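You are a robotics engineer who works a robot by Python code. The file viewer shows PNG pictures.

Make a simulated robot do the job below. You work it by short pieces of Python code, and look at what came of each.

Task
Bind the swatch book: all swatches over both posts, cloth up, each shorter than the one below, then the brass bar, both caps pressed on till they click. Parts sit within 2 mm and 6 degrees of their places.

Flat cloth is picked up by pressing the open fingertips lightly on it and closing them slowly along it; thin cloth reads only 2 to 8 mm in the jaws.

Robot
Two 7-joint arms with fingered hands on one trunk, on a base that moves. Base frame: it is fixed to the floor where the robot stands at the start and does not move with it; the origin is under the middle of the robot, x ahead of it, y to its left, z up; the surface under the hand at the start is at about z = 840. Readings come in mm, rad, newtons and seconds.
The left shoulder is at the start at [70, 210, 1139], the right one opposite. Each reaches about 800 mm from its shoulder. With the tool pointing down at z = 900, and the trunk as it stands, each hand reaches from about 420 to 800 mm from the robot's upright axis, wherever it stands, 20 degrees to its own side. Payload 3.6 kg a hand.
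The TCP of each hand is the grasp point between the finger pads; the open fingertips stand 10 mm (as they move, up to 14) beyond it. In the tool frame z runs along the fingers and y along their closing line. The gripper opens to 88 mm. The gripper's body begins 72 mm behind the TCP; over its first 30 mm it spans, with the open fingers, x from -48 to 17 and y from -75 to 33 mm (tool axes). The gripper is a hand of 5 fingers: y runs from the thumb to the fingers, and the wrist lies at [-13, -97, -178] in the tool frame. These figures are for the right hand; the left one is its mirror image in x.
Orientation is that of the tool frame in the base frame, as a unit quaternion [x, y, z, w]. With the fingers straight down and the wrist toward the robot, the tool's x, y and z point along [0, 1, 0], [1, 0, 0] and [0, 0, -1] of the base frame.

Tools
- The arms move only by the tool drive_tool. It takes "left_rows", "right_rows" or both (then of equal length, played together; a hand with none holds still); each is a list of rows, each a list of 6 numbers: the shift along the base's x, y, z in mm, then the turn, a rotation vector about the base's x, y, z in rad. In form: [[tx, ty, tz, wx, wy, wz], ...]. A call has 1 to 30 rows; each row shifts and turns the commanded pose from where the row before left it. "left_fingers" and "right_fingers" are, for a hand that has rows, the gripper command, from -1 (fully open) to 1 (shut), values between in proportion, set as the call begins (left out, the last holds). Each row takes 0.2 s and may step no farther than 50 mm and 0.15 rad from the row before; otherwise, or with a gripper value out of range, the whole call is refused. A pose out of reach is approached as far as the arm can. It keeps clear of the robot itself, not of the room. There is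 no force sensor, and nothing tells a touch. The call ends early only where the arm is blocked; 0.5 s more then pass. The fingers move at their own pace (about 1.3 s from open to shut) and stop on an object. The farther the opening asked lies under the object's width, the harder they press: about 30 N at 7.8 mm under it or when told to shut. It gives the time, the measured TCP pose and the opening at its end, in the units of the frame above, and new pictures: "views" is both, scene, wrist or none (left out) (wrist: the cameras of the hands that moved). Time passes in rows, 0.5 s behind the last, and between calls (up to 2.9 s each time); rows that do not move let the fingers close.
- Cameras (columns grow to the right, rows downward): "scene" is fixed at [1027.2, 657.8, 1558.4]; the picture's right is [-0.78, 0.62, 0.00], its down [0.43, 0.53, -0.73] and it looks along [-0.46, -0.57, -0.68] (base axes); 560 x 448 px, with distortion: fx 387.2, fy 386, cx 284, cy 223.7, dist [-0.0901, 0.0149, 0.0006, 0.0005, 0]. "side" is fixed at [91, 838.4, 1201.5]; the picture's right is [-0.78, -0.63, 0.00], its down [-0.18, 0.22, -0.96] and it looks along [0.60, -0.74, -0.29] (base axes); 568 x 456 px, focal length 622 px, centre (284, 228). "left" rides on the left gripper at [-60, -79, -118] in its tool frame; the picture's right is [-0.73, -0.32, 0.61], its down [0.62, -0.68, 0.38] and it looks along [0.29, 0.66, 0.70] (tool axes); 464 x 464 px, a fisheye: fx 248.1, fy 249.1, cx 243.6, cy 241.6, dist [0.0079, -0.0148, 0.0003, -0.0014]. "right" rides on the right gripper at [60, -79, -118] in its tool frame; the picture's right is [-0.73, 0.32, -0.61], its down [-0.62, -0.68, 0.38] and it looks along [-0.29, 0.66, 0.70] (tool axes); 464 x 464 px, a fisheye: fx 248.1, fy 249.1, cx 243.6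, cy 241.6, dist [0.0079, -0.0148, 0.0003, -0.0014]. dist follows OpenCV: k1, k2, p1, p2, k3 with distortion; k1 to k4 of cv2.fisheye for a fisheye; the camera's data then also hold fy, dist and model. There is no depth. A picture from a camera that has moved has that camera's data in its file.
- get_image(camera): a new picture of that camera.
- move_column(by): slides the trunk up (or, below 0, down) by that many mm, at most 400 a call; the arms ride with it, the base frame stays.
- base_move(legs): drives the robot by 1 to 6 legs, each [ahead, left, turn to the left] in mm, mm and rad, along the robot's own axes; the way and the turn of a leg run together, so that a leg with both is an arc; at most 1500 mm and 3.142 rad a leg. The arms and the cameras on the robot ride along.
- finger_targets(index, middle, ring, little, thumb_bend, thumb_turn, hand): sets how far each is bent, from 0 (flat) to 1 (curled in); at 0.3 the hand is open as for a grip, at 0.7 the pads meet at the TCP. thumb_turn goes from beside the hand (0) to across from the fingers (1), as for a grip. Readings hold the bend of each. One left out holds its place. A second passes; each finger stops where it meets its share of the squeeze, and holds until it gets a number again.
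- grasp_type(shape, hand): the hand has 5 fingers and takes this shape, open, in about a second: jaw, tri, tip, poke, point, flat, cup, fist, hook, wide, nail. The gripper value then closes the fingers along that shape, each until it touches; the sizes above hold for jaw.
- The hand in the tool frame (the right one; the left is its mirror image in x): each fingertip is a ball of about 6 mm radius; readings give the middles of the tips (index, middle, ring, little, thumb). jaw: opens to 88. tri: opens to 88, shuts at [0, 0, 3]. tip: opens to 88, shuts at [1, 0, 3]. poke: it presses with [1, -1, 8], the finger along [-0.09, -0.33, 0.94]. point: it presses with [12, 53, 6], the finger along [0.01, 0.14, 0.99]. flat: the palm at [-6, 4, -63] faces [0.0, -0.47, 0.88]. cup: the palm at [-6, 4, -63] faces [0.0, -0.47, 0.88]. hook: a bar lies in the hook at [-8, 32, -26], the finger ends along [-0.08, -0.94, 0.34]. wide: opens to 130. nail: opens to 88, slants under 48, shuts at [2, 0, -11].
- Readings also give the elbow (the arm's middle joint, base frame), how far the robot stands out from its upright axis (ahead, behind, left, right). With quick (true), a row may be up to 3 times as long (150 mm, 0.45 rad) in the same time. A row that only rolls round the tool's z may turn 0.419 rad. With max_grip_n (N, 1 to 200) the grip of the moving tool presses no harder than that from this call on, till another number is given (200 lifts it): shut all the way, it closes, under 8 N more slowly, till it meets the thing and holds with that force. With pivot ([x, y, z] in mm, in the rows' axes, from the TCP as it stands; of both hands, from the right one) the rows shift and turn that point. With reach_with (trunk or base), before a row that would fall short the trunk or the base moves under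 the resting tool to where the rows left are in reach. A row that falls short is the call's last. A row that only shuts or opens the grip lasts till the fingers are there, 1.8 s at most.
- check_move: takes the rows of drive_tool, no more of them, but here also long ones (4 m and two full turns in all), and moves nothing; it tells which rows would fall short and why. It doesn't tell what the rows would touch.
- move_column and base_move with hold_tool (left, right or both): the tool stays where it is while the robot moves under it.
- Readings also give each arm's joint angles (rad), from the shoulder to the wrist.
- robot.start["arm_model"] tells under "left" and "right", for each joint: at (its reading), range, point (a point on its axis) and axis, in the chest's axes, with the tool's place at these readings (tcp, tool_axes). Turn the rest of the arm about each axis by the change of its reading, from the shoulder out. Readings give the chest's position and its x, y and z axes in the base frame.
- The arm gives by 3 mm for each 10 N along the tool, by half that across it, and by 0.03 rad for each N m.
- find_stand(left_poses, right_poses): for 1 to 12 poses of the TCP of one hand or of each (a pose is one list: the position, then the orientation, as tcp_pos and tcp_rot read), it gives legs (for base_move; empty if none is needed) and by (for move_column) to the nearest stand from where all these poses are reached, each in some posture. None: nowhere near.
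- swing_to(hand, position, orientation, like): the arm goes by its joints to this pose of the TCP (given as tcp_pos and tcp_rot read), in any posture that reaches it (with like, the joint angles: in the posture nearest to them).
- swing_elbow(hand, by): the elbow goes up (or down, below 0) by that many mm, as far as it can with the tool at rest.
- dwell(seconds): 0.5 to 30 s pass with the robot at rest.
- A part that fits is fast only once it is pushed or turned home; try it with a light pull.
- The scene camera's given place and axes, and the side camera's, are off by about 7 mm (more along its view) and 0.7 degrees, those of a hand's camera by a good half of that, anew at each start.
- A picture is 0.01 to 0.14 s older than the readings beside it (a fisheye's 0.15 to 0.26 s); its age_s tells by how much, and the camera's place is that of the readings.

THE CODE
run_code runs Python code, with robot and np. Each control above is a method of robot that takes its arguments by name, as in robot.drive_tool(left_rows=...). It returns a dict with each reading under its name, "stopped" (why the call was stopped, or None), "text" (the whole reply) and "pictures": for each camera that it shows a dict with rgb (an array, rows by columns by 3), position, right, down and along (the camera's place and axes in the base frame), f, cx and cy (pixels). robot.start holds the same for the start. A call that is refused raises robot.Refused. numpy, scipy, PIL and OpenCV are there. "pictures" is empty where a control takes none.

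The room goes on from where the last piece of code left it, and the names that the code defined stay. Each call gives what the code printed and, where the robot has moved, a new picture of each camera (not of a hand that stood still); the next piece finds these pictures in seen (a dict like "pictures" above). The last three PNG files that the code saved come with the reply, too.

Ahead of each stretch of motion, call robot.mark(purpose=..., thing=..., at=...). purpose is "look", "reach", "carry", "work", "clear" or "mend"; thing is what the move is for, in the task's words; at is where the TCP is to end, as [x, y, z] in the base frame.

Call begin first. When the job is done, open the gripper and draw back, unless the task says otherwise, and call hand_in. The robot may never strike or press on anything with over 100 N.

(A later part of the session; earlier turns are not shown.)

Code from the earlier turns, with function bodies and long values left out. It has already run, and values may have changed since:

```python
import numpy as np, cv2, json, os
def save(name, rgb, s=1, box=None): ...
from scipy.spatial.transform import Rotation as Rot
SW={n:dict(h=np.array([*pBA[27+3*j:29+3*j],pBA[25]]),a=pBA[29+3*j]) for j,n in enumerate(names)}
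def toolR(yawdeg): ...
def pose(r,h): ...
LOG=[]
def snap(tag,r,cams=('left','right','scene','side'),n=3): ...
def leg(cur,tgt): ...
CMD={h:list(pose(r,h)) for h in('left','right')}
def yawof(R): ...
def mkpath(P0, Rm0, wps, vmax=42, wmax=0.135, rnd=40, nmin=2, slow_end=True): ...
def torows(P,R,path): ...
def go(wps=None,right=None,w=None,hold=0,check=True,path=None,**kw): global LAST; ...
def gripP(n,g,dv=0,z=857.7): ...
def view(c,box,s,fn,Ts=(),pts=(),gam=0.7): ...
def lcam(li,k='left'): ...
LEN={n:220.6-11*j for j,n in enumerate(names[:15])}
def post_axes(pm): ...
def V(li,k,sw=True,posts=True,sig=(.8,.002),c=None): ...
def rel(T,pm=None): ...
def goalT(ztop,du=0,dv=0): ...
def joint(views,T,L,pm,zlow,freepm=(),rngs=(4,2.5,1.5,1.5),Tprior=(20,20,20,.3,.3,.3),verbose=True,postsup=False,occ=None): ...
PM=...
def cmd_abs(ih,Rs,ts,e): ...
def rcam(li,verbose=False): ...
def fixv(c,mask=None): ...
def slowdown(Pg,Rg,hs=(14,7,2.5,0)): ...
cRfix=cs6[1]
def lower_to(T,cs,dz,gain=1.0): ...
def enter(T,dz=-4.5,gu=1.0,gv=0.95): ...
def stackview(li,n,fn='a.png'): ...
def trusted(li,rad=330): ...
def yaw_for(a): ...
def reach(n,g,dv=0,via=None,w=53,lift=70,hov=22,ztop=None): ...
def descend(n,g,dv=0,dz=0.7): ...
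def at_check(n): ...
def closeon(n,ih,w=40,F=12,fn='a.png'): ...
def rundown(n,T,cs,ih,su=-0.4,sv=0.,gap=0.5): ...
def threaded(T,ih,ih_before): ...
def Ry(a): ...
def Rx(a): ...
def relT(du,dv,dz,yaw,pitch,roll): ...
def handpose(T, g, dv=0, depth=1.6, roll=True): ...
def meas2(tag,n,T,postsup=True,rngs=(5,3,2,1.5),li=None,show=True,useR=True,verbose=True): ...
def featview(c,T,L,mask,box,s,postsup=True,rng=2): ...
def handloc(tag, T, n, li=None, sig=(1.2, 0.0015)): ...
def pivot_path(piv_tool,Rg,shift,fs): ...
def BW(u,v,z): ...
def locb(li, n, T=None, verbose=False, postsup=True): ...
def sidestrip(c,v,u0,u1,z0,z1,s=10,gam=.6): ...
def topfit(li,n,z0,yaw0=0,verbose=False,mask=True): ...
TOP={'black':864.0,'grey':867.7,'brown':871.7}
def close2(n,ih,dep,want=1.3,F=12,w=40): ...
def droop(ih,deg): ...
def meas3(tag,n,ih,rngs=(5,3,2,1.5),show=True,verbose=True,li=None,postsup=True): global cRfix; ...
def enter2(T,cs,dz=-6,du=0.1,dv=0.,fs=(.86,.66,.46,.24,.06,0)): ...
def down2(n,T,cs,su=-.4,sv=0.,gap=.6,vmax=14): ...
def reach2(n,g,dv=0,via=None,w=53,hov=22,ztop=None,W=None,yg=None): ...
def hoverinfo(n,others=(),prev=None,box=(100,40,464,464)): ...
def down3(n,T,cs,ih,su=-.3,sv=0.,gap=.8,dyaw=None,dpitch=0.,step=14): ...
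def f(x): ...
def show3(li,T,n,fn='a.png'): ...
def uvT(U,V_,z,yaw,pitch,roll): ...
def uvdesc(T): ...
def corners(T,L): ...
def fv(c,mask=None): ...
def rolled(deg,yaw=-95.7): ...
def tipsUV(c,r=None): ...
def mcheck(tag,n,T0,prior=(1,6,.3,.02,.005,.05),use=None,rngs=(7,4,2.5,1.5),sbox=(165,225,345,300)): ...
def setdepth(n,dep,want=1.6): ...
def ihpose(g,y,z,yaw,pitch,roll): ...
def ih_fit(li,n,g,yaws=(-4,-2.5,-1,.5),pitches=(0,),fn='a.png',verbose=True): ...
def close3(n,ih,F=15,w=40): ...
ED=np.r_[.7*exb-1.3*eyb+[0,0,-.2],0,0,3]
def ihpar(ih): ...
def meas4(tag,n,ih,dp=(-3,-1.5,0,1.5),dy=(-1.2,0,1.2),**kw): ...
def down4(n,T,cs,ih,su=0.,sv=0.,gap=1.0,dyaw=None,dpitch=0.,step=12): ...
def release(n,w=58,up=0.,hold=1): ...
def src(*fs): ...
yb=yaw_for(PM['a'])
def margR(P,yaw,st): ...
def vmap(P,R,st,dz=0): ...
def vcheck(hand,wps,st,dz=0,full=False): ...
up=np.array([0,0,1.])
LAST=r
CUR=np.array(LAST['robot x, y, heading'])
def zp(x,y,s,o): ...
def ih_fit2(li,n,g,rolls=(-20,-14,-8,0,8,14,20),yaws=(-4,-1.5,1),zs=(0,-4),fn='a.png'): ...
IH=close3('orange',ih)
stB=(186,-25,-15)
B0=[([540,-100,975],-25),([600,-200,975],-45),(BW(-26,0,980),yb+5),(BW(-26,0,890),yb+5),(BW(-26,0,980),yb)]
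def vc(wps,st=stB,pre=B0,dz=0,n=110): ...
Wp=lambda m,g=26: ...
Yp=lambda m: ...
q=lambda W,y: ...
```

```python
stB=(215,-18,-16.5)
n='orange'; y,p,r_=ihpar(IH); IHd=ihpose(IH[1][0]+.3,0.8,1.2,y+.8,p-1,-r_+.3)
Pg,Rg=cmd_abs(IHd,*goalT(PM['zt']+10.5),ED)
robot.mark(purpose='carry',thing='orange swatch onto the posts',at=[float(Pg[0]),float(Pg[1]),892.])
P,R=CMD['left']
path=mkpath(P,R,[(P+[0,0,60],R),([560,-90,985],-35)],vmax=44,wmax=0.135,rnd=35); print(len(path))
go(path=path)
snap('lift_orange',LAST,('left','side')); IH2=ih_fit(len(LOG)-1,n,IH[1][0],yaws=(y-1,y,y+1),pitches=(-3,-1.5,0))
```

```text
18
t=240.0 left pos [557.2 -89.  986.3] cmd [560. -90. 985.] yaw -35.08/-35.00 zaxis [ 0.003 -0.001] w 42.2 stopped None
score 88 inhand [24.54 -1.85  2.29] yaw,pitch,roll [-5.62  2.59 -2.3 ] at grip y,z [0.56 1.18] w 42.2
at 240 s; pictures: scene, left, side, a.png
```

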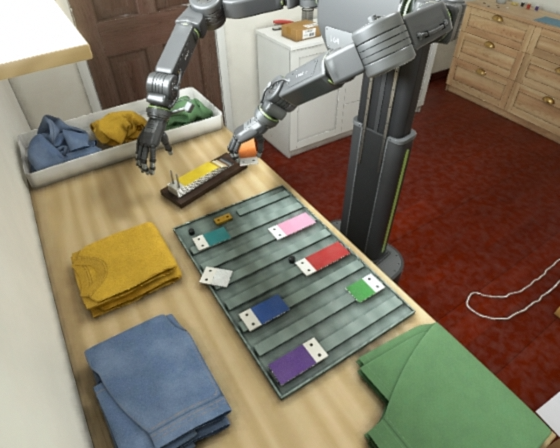

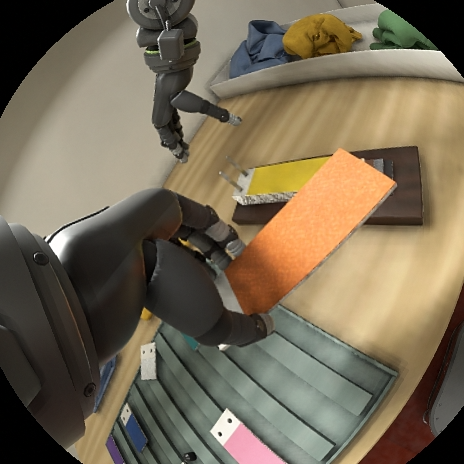

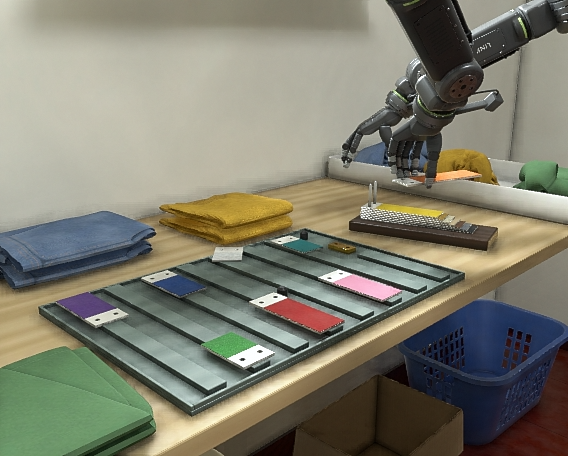

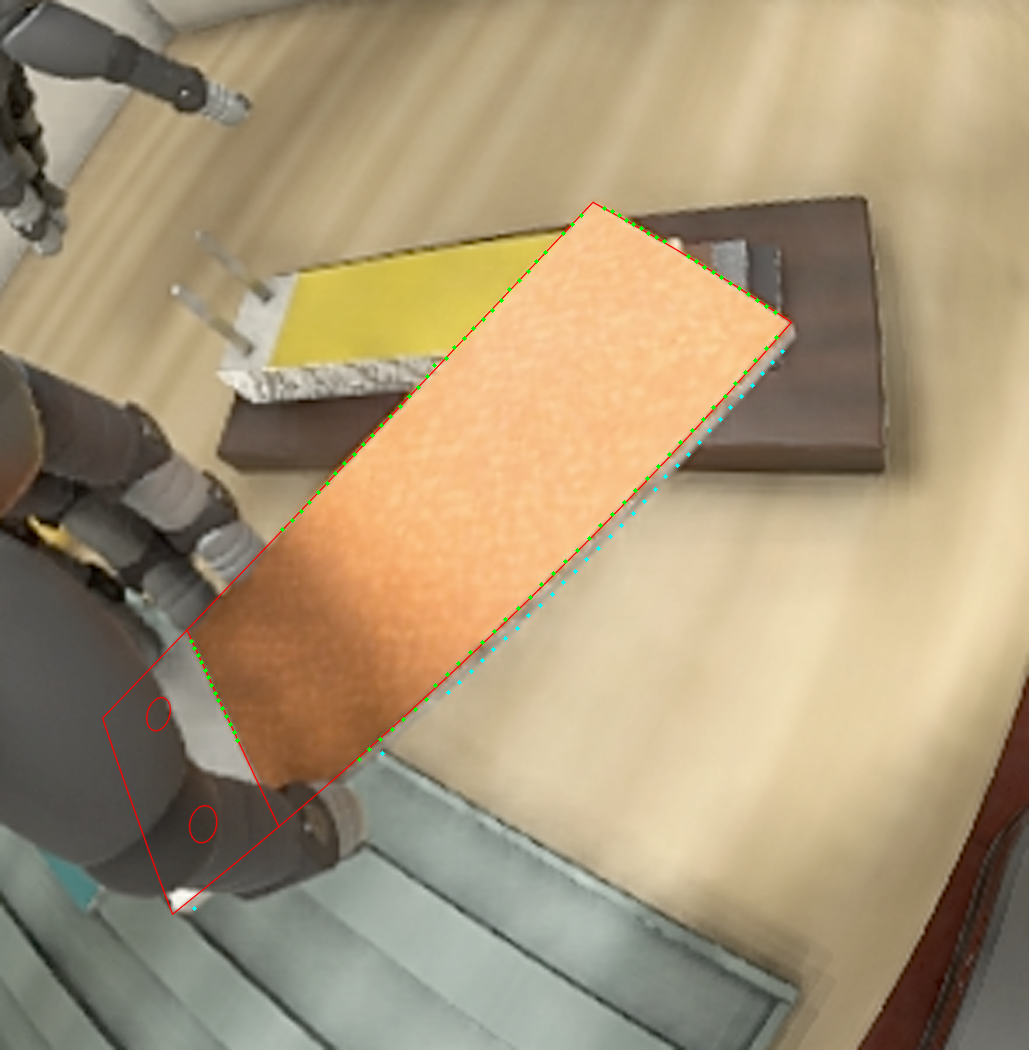

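```python
r=robot.base_move(legs=[leg(CUR,stB)]); LAST=r
CUR=np.array(LAST['robot x, y, heading'])
print({k:v for k,v in LAST.items() if k in('t','stopped','left_tcp_pos','right_tcp_pos','robot x, y, heading','left_joint angles','right_joint angles','chest position','left_gripper_width')}); print(r['text'][-100:])
for h in ('left','right'): CMD[h]=list(pose(LAST,h)); print(yawof(CMD[h][1]),CMD[h][1][:,2])
snap('stB',LAST)
for tgt,yy in (([754,-402,965],15),([745,-402,965],13),([738,-402,965],11)):
    p=mkpath(*CMD['right'],[(np.array(tgt,float),yy)]); print(tgt,robot.check_move(right_rows=torows(*CMD['right'],p))['text'][:140])
```

```text
{'stopped': None, 't': 242.0, 'left_tcp_pos': [655.0, -200.3, 984.9], 'left_gripper_width': 42.3, 'left_joint angles': [1.667, 0.244, -2.197, 1.84, 0.674, -0.705, 1.475], 'right_tcp_pos': [774.9, -411.5, 962.9], 'right_joint angles': [1.443, 0.672, -1.967, 1.204, -1.576, 0.447, -3.014], 'robot x, y, heading': [216.9, -21.8, -0.285], 'chest position': [223.4, -23.0, 1319.7]}
, 1319.7]
chest axes: [[0.9604, -0.2786, -0.0045], [0.2786, 0.9604, 0.0006], [0.0042, -0.0019, 1.0]]
-55.55869578698597 [ 0.003 -0.001 -1.   ]
10.873207654287526 [-0.003  0.003 -1.   ]
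[754, -402, 965] right hand would fall short: row 1, 2 (row 1: joint 7 at its end (1 is at the shoulder); short by 14.0 mm and 0.052 rad; another posture of 
[745, -402, 965] every row is in reach
right fingertips at the last pose, as now bent (base frame): [[793.0, -384.0, 964.0], [797.0, -397.0, 963.0], [800.0, 
[738, -402, 965] every row is in reach
right fingertips at the last pose, as now bent (base frame): [[786.0, -385.0, 964.0], [790.0, -399.0, 963.0], [792.0,
at 242 s; pictures: scene, right, left, side
```

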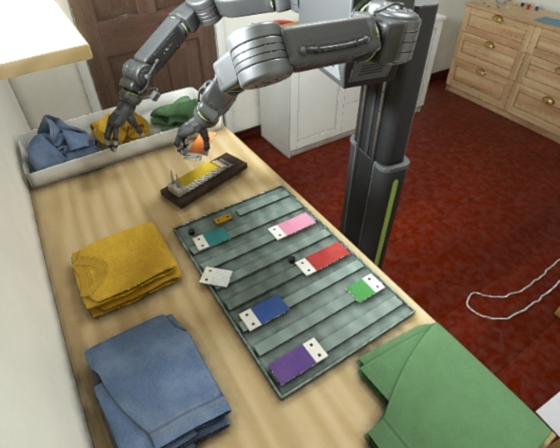

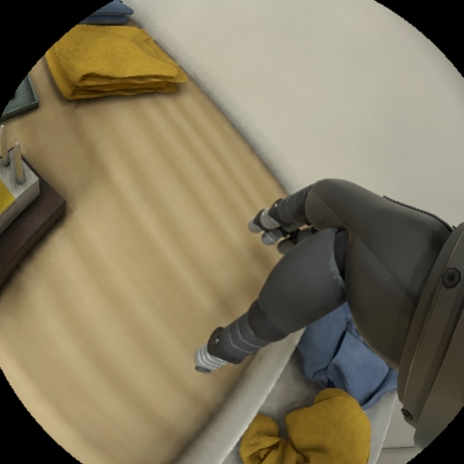

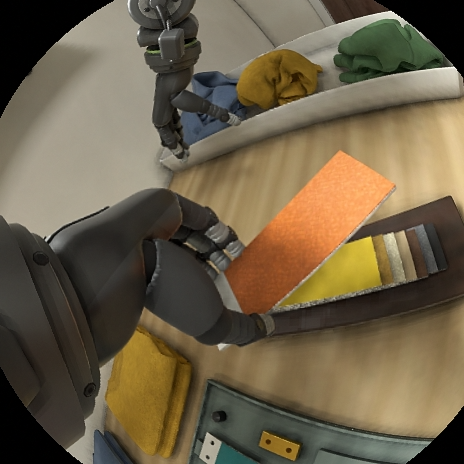

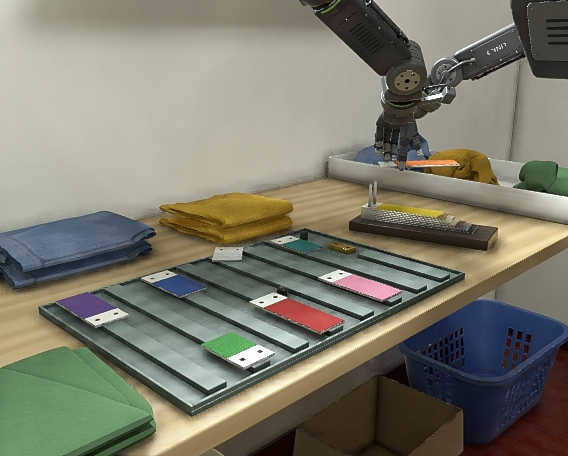

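```python
idx=[i for i,l in enumerate(LOG) if l[0]=='high']; li=idx[-1]; print(idx, cRfix.pos)
a=view(rcam(li),(0,60,140,240),6,None); b=view(rcam(li+1),(0,60,140,240),6,None); save('a.png',np.concatenate([a,b],1))
MPR=np.array([60,-79,-118.])
def rpose(campos,yaw,rx):
    R=Rx(np.radians(rx))@toolR(yaw); return np.array(campos)-R@MPR,R
c0=lcam(len(LOG)-1,'right'); P0r,R0r=pose(LAST,'right')
for cp,yaw,rx in (([668,-366,1080],9,10),([675,-362,1075],9,12),([668,-366,1080],11,6),([680,-362,1070],9,15)):
    P,R=rpose(cp,yaw,rx); cc=c0.copy(); M=R@R0r.T; cc.pos=P+M@(c0.pos-P0r); cc.R=c0.R@M.T
    p=mkpath(*CMD['right'],[(P,R)]); print(cp,yaw,rx,P.round(),cc.proj(np.array([BW(0,12,933),BW(0,-12,933),BW(-100,0,886),BW(-30,25,945)])).round().tolist(),robot.check_move(right_rows=torows(*CMD['right'],p))['text'][:60])
print(cRfix.proj(np.array([BW(0,12,933),BW(0,-12,933),BW(-100,0,886),BW(-30,25,945)])).round().tolist())
```

```text
[18, 27, 37, 58, 66, 87, 101] [ 661.94  -372.933 1078.822]
[668, -366, 1080] 9 10 [ 755. -392.  956.] [[27.0, 159.0], [44.0, 173.0], [-28.0, 289.0], [-10.0, 163.0]] right hand would fall short: row 1, 2 (row 1: joint 7 at its
[675, -362, 1075] 9 12 [ 762. -383.  950.] [[24.0, 170.0], [42.0, 184.0], [-27.0, 304.0], [-15.0, 175.0]] right hand would fall short: row 2 (row 2: joint 7 at its en
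[668, -366, 1080] 11 6 [ 757. -397.  958.] [[27.0, 141.0], [43.0, 156.0], [-36.0, 268.0], [-10.0, 143.0]] right hand would fall short: row 1, 2 (row 1: joint 7 at its
[680, -362, 1070] 9 15 [ 767. -377.  944.] [[23.0, 181.0], [41.0, 194.0], [-25.0, 318.0], [-16.0, 187.0]] right hand would fall short: row 1, 2, 3, 4 (row 1: joint 7 
[[42.0, 110.0], [55.0, 126.0], [-36.0, 225.0], [6.0, 107.0]]
at 242 s; pictures: scene, side, a.png
```

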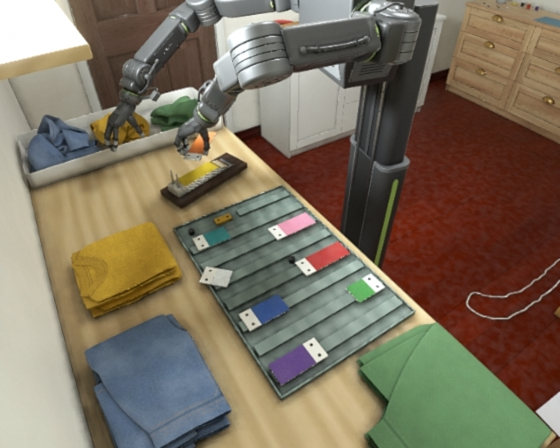

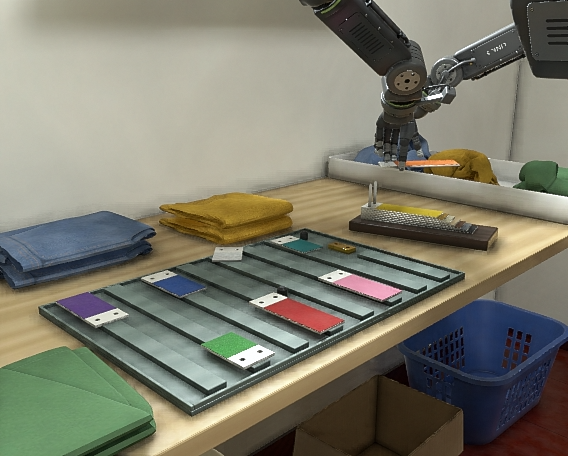

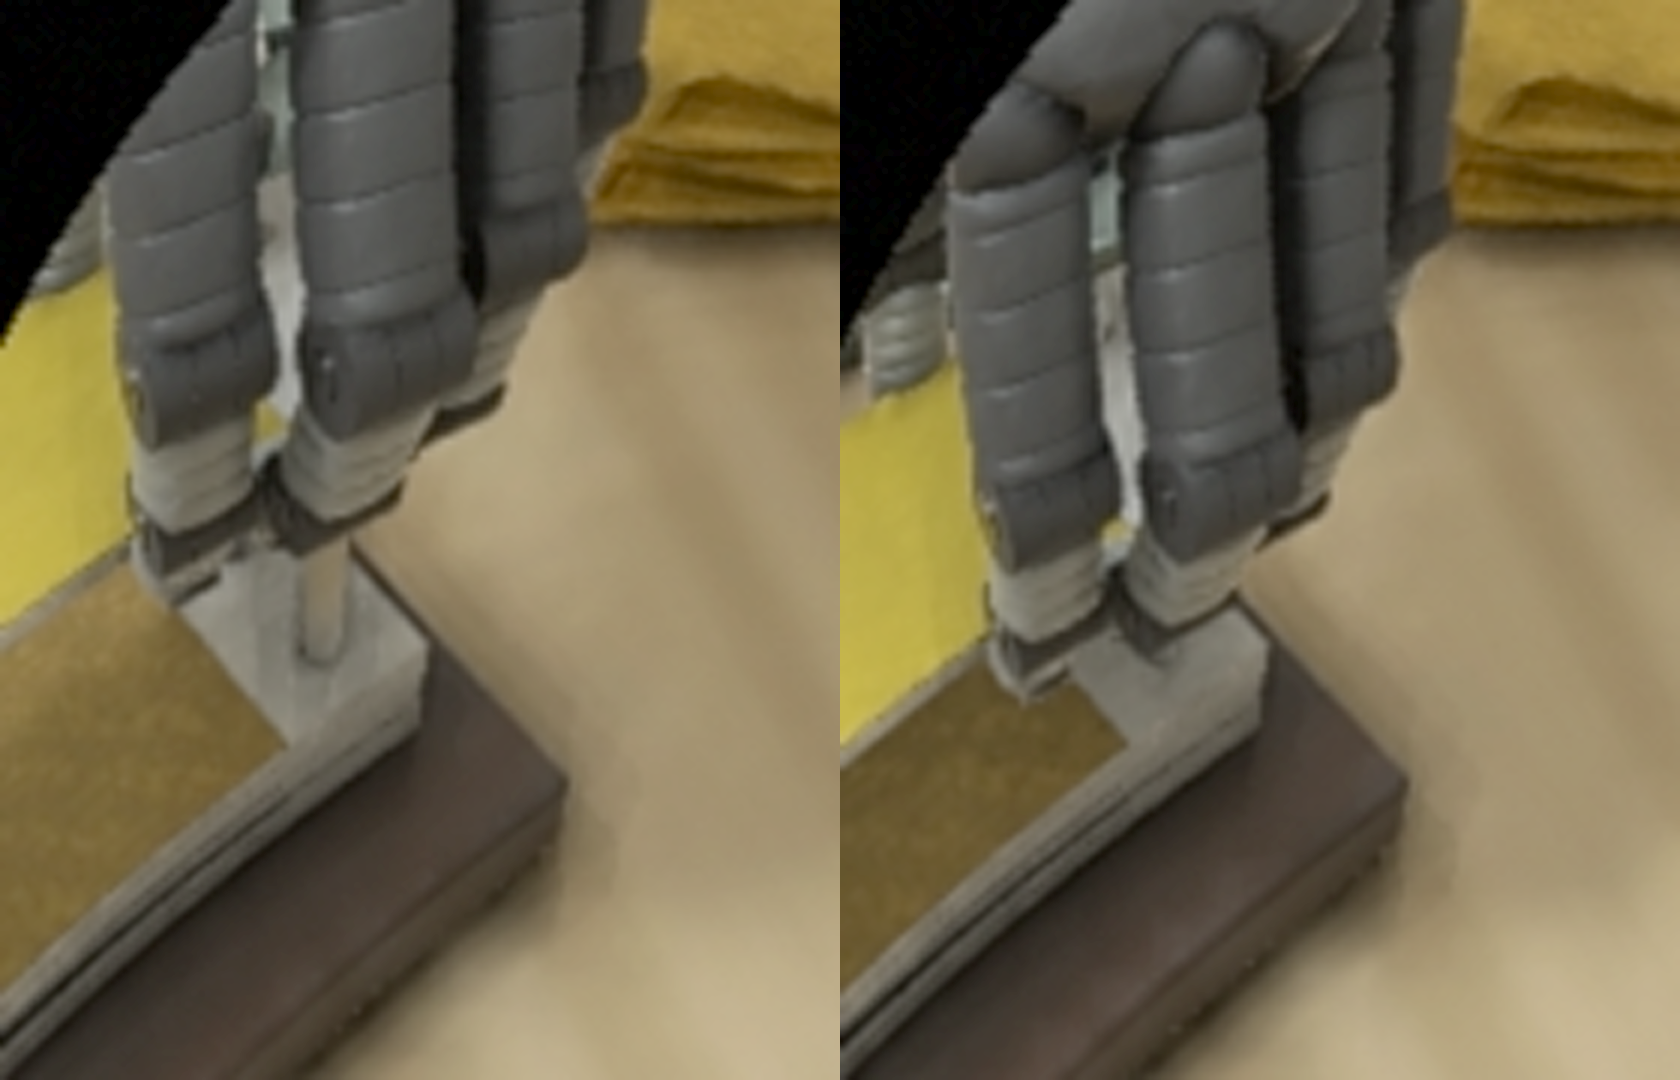

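```python
robot.mark(purpose='look',thing='posts, seen from the right hand',at=[738.,-400.,963.])
go(right=[(np.array([738,-400,963.]),11.5)],vmax=25)
snap('rcal',LAST,('left','right','side'),n=5); li=len(LOG)-1
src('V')
cr=lcam(li,'right'); vr=V(li,'right',c=cr,sig=(3,.004),posts=True); vr['mask']=None; vr['pmg']=0
Ty=relT(0,-.2,886.2-PM['zt'],-.3,0,0)
T,cs,_=joint([vr],Ty,LEN['yellow'],PM,893,postsup=True,rngs=(6,4,2.5,1.5,1.5),Tprior=(.3,.3,.3,.001,.001,.01))
print(rel(T).round(2),cs[0].pos,cr.pos)
view(cs[0],(0,70,140,260),6,'a.png',[(T,LEN['yellow'])],[A+[0,0,PM['zt']] for A in post_axes(PM)]+[BW(PM['bf'],PM['br'],860.5),BW(PM['bf'],PM['br'],842.5)])
```

```text
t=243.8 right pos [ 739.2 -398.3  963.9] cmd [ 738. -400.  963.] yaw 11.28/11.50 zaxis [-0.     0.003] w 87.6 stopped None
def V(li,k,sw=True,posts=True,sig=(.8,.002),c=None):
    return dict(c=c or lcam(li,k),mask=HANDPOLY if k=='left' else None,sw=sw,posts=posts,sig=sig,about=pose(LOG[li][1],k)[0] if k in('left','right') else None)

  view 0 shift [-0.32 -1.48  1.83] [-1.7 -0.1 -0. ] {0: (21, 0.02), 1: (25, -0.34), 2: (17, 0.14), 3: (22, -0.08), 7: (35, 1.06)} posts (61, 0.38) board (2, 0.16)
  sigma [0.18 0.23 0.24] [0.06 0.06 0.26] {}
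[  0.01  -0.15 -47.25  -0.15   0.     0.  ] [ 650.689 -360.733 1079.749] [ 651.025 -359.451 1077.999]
at 244 s; pictures: scene, right, side, a.png
```

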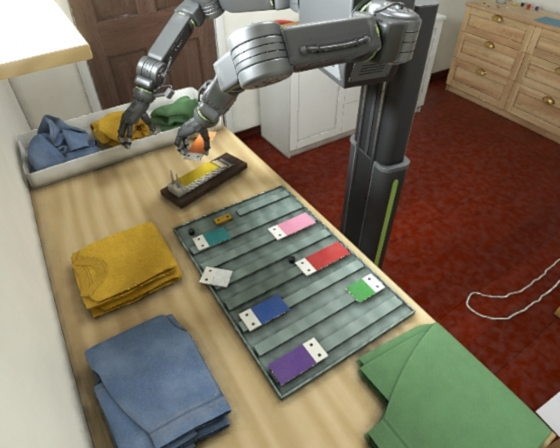

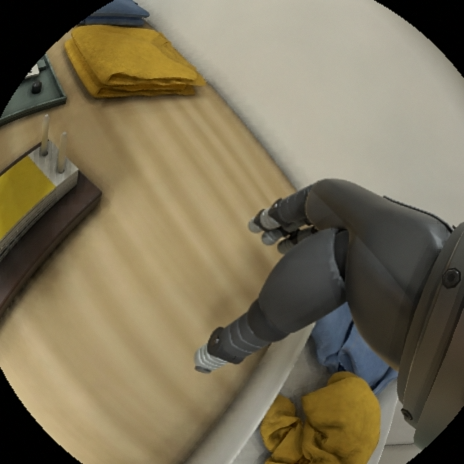

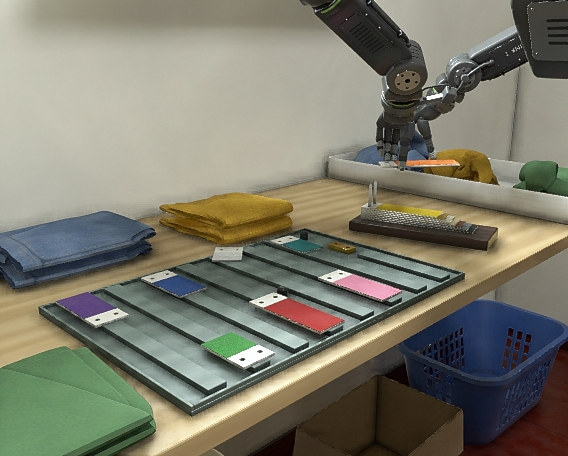

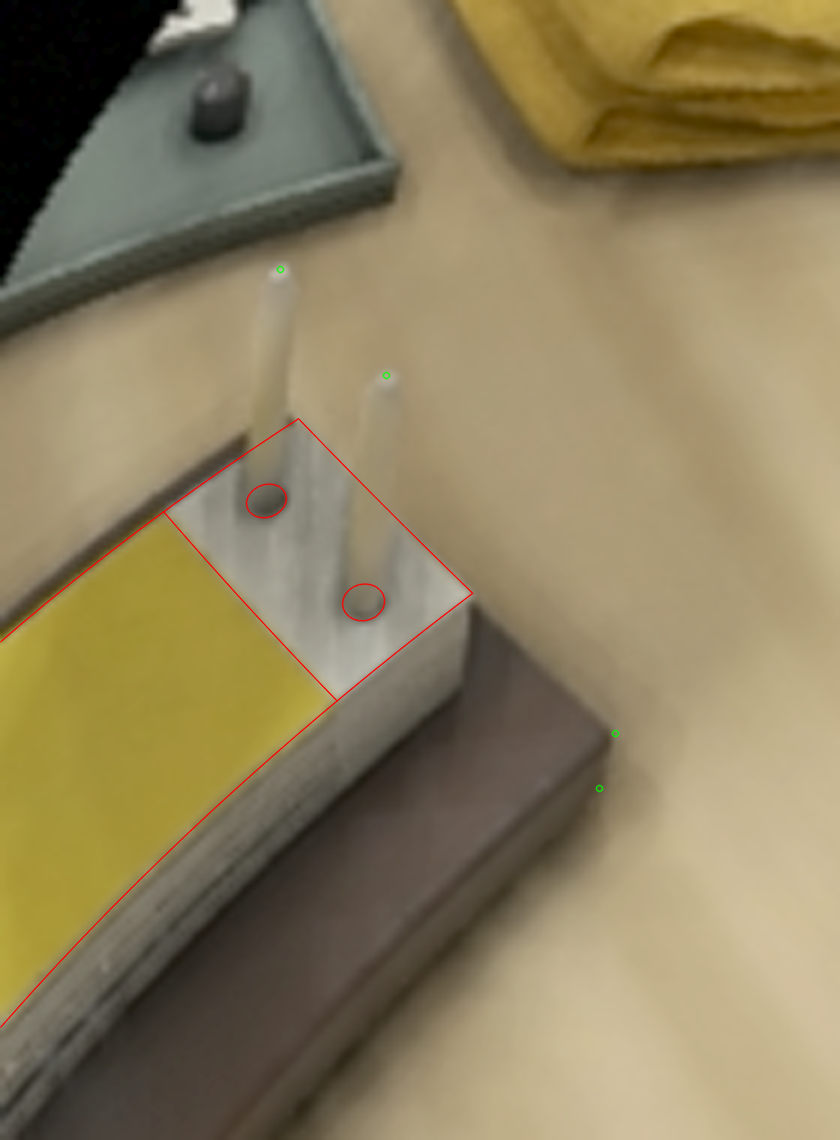

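```python
cRold=cRfix; cRfix=cs[0]
n='orange'; y,p,r_=ihpar(IH2); IH=ih_fit(li,n,IH2[1][0],yaws=(y-1,y,y+1),pitches=(p-2,p,p+1),fn=None)
Pg,Rg=cmd_abs(IH,*goalT(PM['zt']+11.5),ED); print(Pg,yawof(Rg),Rg[:,2])
robot.mark(purpose='carry',thing='orange swatch onto the posts',at=[float(Pg[0]),float(Pg[1]),892.])
P,R=CMD['left']
go(path=mkpath(P,R,[(Pg+[0,0,34],Rg),(Pg+[0,0,22],Rg)],vmax=40,rnd=25)+slowdown(Pg,Rg))
T,cs,IH=meas4('high',n,IH)
```

```text
score 86 inhand [25.19 -1.79  2.49] yaw,pitch,roll [-5.77  1.75 -2.34] at grip y,z [0.75 1.72] w 42.3
[ 700.692 -223.834  946.782] -85.41915577263283 [ 0.037 -0.035 -0.999]
t=246.6 left pos [ 700.2 -223.3  947.6] cmd [ 700.69 -223.83  946.78] yaw -85.33/-85.42 zaxis [ 0.037 -0.033] w 42.3 stopped None
score 82 inhand [24.99 -1.23  3.41] yaw,pitch,roll [-5.05  4.18 -2.89] at grip y,z [0.97 1.59] w 42.3
  view 0 shift [-0.27 -0.26 -0.23] [-1.1  0.1  1.4] {0: (38, -0.38), 1: (34, 0.04), 3: (14, 0.05), 4: (21, -0.01), 6: (38, 0.35)} posts  board (45, 0.1)
  view 1 shift [-0.15 -0.14 -0.2 ] [-0.  -0.   0.1] {1: (7, 0.53), 7: (8, 0.01)} posts (11, 0.15) board 
  sigma [0.34 0.4  0.39] [0.26 0.34 0.29] {}
high rel [-0.32  0.57 11.78 -0.94 -2.42  0.68] | track uvz [ 0.52 -0.11  0.99] [ 1.  -2.1  3. ] | inhand [25.08 -1.2   3.48] [-4.93  4.34 -2.95] at grip y,z [0.96 1.58] w 42.3
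at 247 s; pictures: scene, left, side, a.png
```

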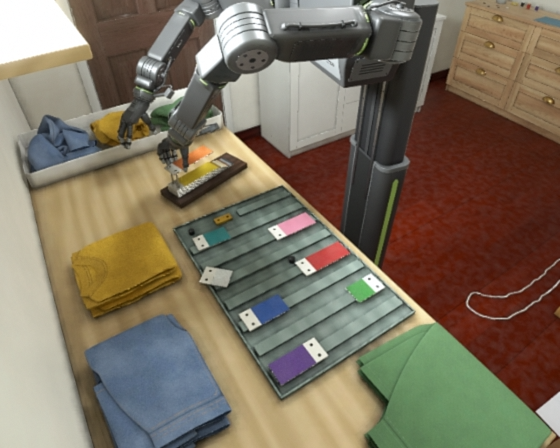

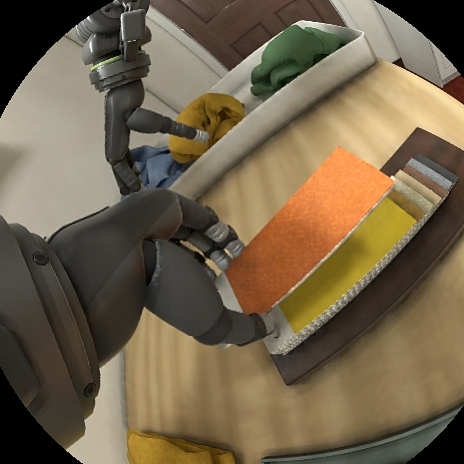

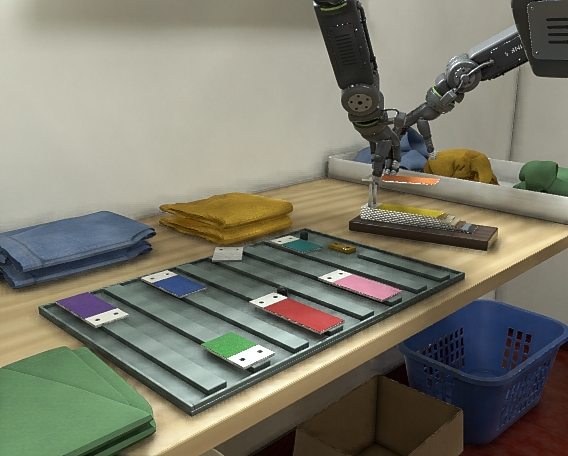

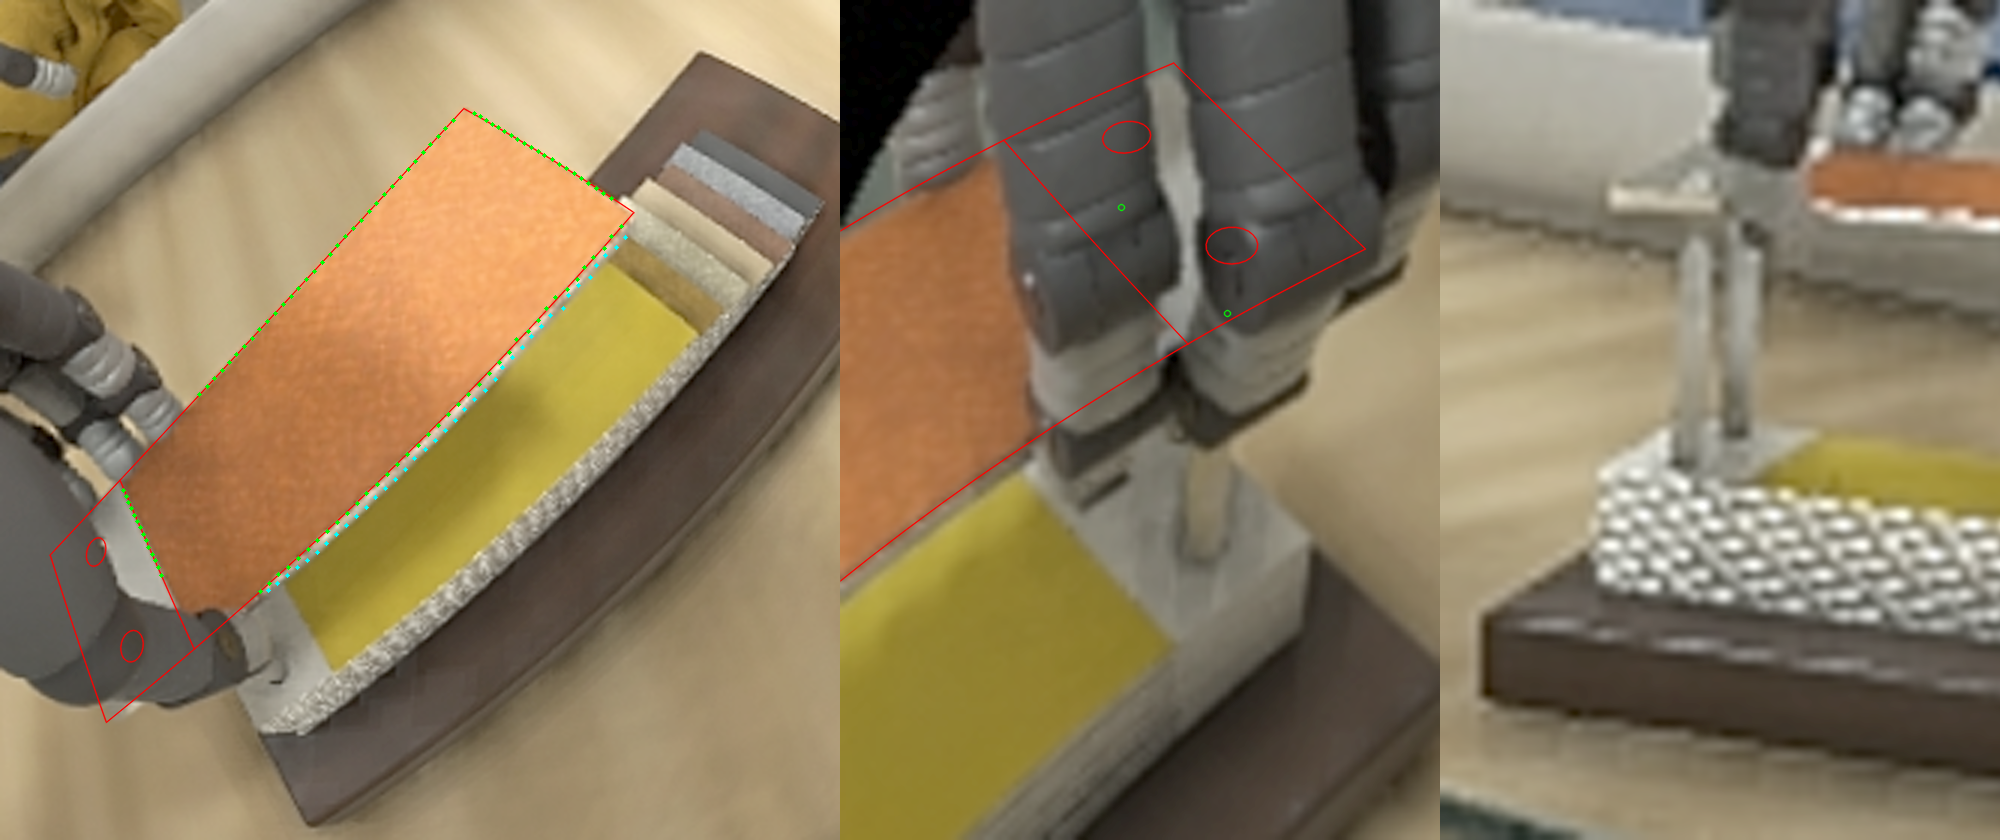

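```python
enter2(T,cs,du=-.1,dv=-.2,dz=-7)
T,cs,IH=meas4('in',n,IH,dp=(-10,-7,-4,-2,0,2))
```

```text
t=248.5 left pos [ 700.  -224.6  926.5] cmd [ 701.01 -224.96  926.92] yaw -85.04/-84.57 zaxis [ 0.076 -0.039] w 41.8 stopped None
score 86 inhand [25.18 -0.83  4.06] yaw,pitch,roll [-4.43  5.26 -3.13] at grip y,z [1.12 1.75] w 41.8
  view 0 shift [-1.05 -1.1   0.36] [-0.5  0.2  0.4] {0: (38, -0.29), 1: (34, 0.04), 3: (14, -0.09), 4: (22, 0.01), 6: (37, 0.2)} posts  board (43, 0.06)
  view 1 shift [ 0.01 -0.05 -0.04] [-0. -0.  0.] {1: (10, -0.11), 7: (11, 0.05)} posts  board 
  sigma [0.31 0.39 0.35] [0.26 0.32 0.28] {}
in rel [-0.36 -0.44 -8.42 -0.96 -1.32  0.24] | track uvz [0.17 0.25 0.31] [-0.3  4.8 -4. ] | inhand [25.19 -0.82  4.07] [-4.41  5.29 -3.14] at grip y,z [1.12 1.74] w 41.8
at 248 s; pictures: scene, left, side, a.png
```

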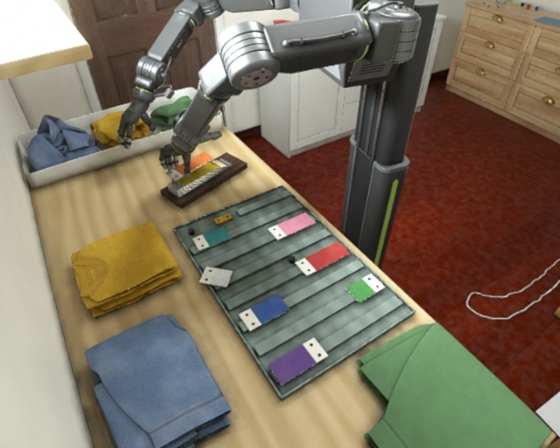

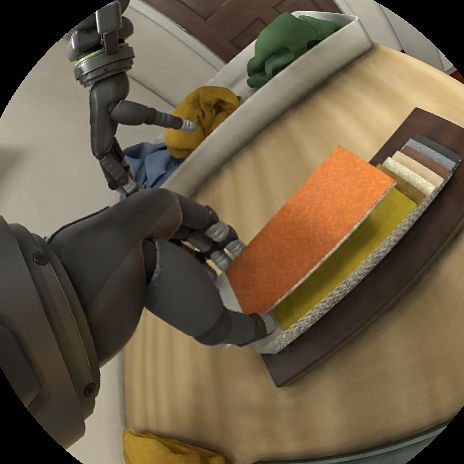

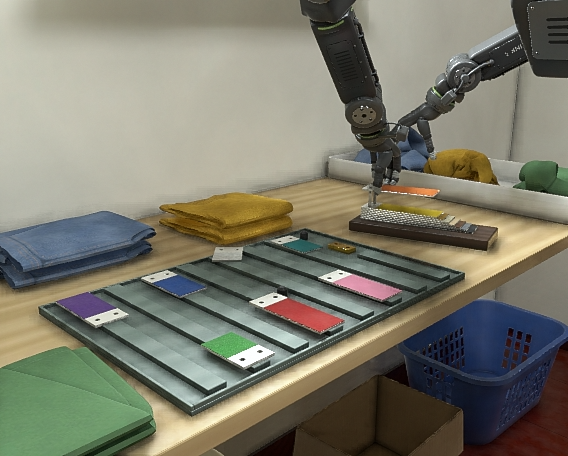

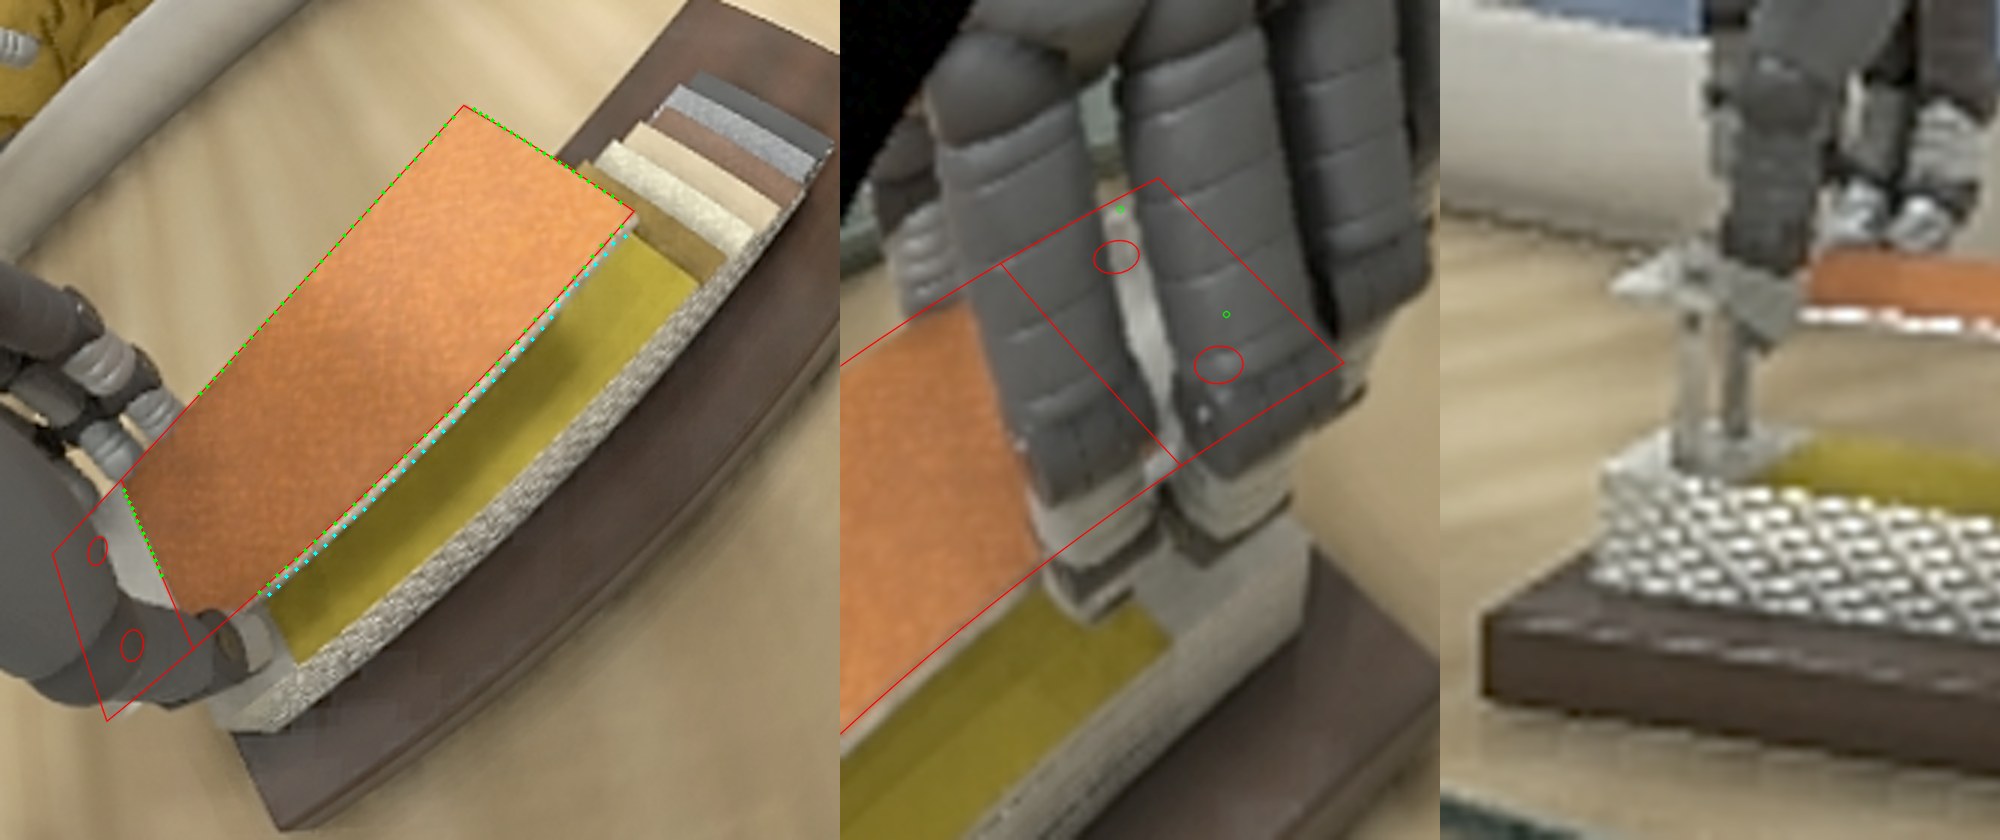

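```python
down4(n,T,cs,IH,su=.25,sv=.4,gap=1.0)
T,cs,IH=meas4('down',n,IH,dp=(-7,-4,-2,0,2))
```

```text
down by 30.5
t=250.0 left pos [ 700.1 -224.5  897.5] cmd [ 701.24 -224.95  896.4 ] yaw -83.68/-83.61 zaxis [ 0.082 -0.039] w 42.2 stopped None
score 93 inhand [25.32  0.07  4.18] yaw,pitch,roll [-3.3   4.51 -2.93] at grip y,z [1.53 2.18] w 42.2
  view 0 shift [ 1.25 -1.52 -0.16] [ 0.8 -0.3 -0.5] {0: (38, 0.32), 1: (34, -0.06), 3: (14, 0.09), 4: (22, 0.04), 6: (38, -0.69)} posts  board (44, 0.05)
  view 1 shift [-0.06  0.31  0.09] [ 0.  0. -0.] {0: (4, -0.24), 7: (13, -0.81)} posts  board 
  sigma [0.31 0.38 0.37] [0.3  0.36 0.27] {}
down rel [ -0.96   0.58 -37.35  -0.51   0.3   -3.65] | track uvz [-0.46  0.01  1.69] [-1.9 -1.6 -1.8] | inhand [24.9  -1.6   3.94] [-3.72  4.05  0.62] at grip y,z [0.02 2.18] w 42.2
at 250 s; pictures: scene, left, side, a.png
```

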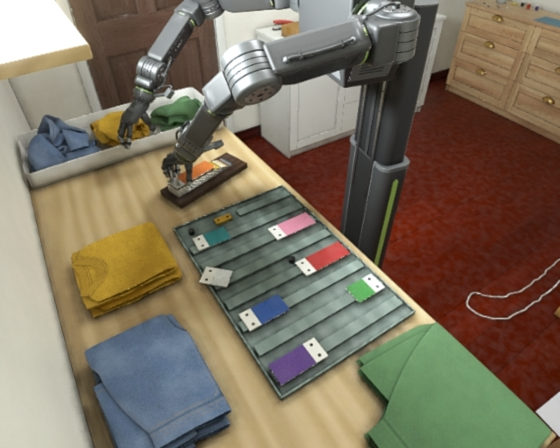

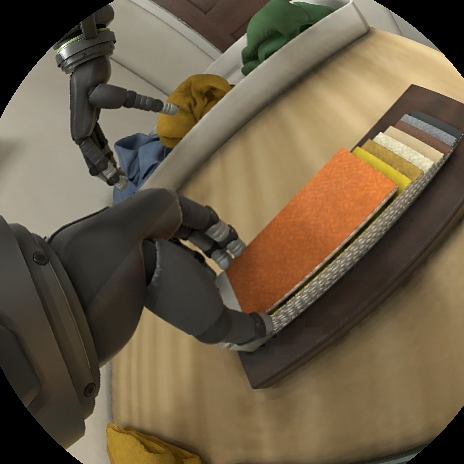

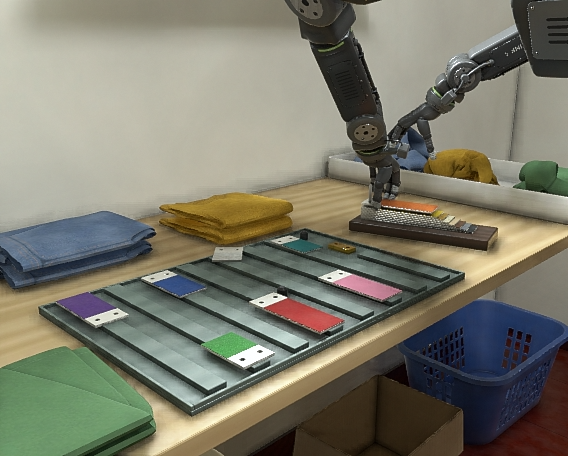

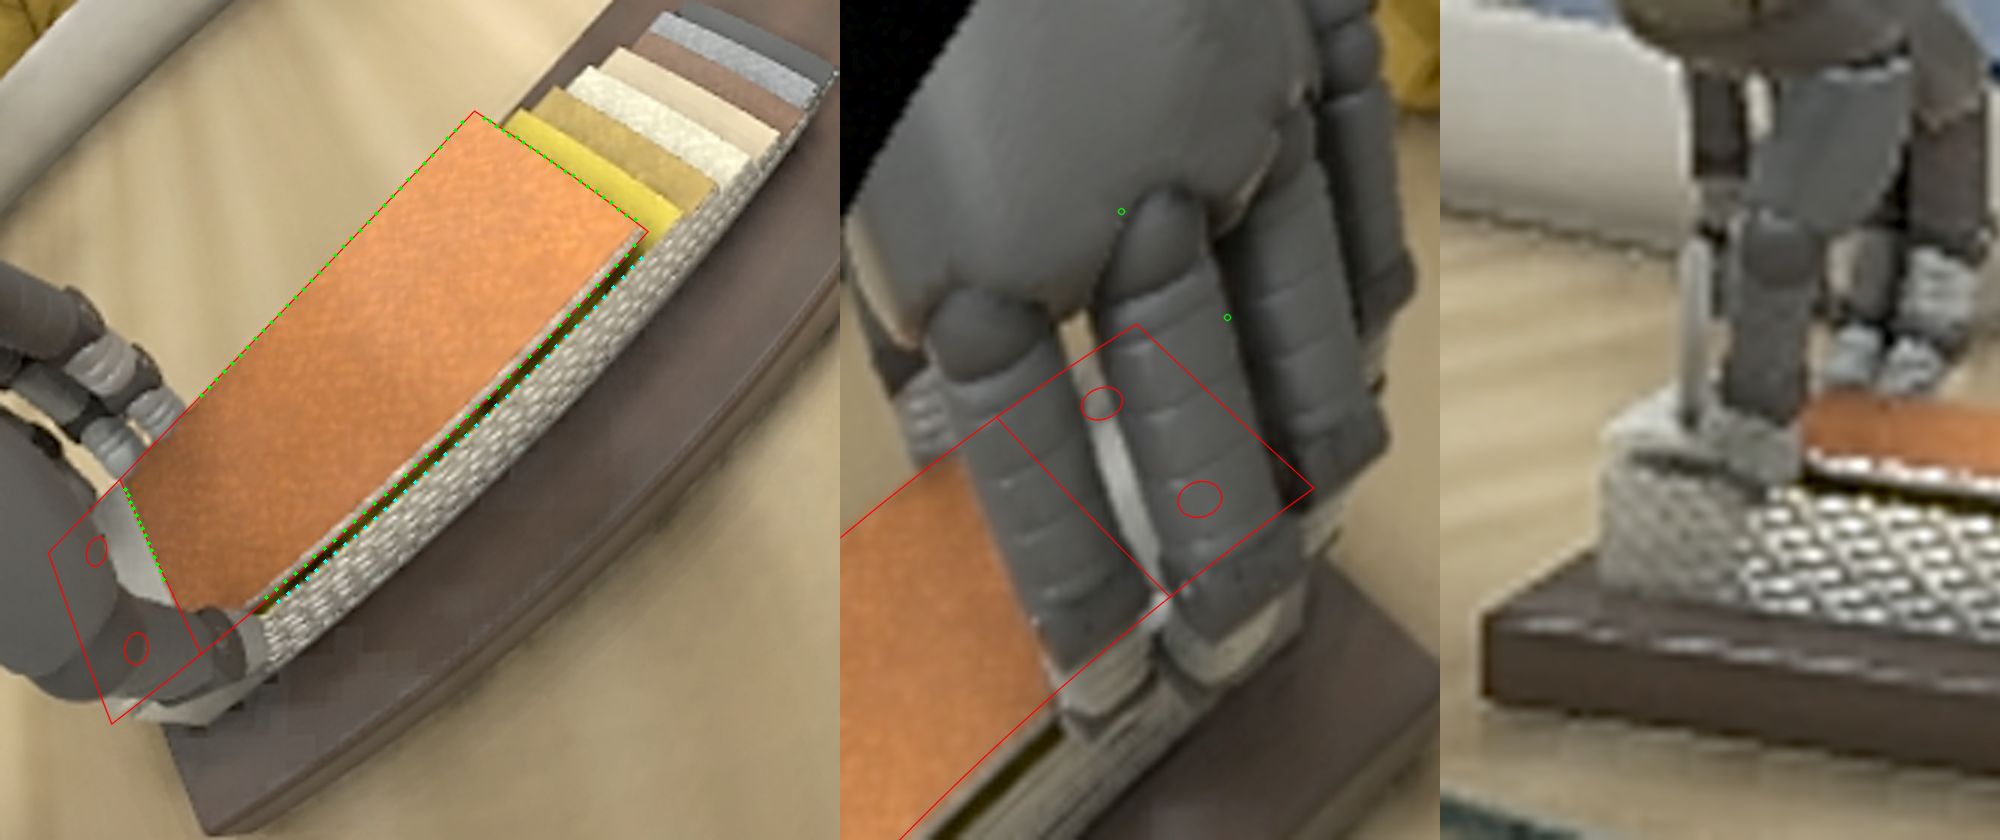

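```python
release('orange'); li=len(LOG)-1
T,cs=locb(li,'orange',goalT(TOP['orange']))
view(lcam(li,'side'),(345,165,505,243),10,'b.png')
```

```text
t=251.4 left pos [ 700.2 -224.   897.4] cmd [ 701.24 -224.95  896.4 ] yaw -83.67/-83.61 zaxis [ 0.082 -0.037] w 58.2 stopped None
top [ -0.4   -0.26 -43.49  -1.58  -0.03   0.3 ] hand uvz [-25.81   1.86 897.47] track [-0.3   0.89  1.07]
at 251 s; pictures: scene, left, side, a.png, b.png
```

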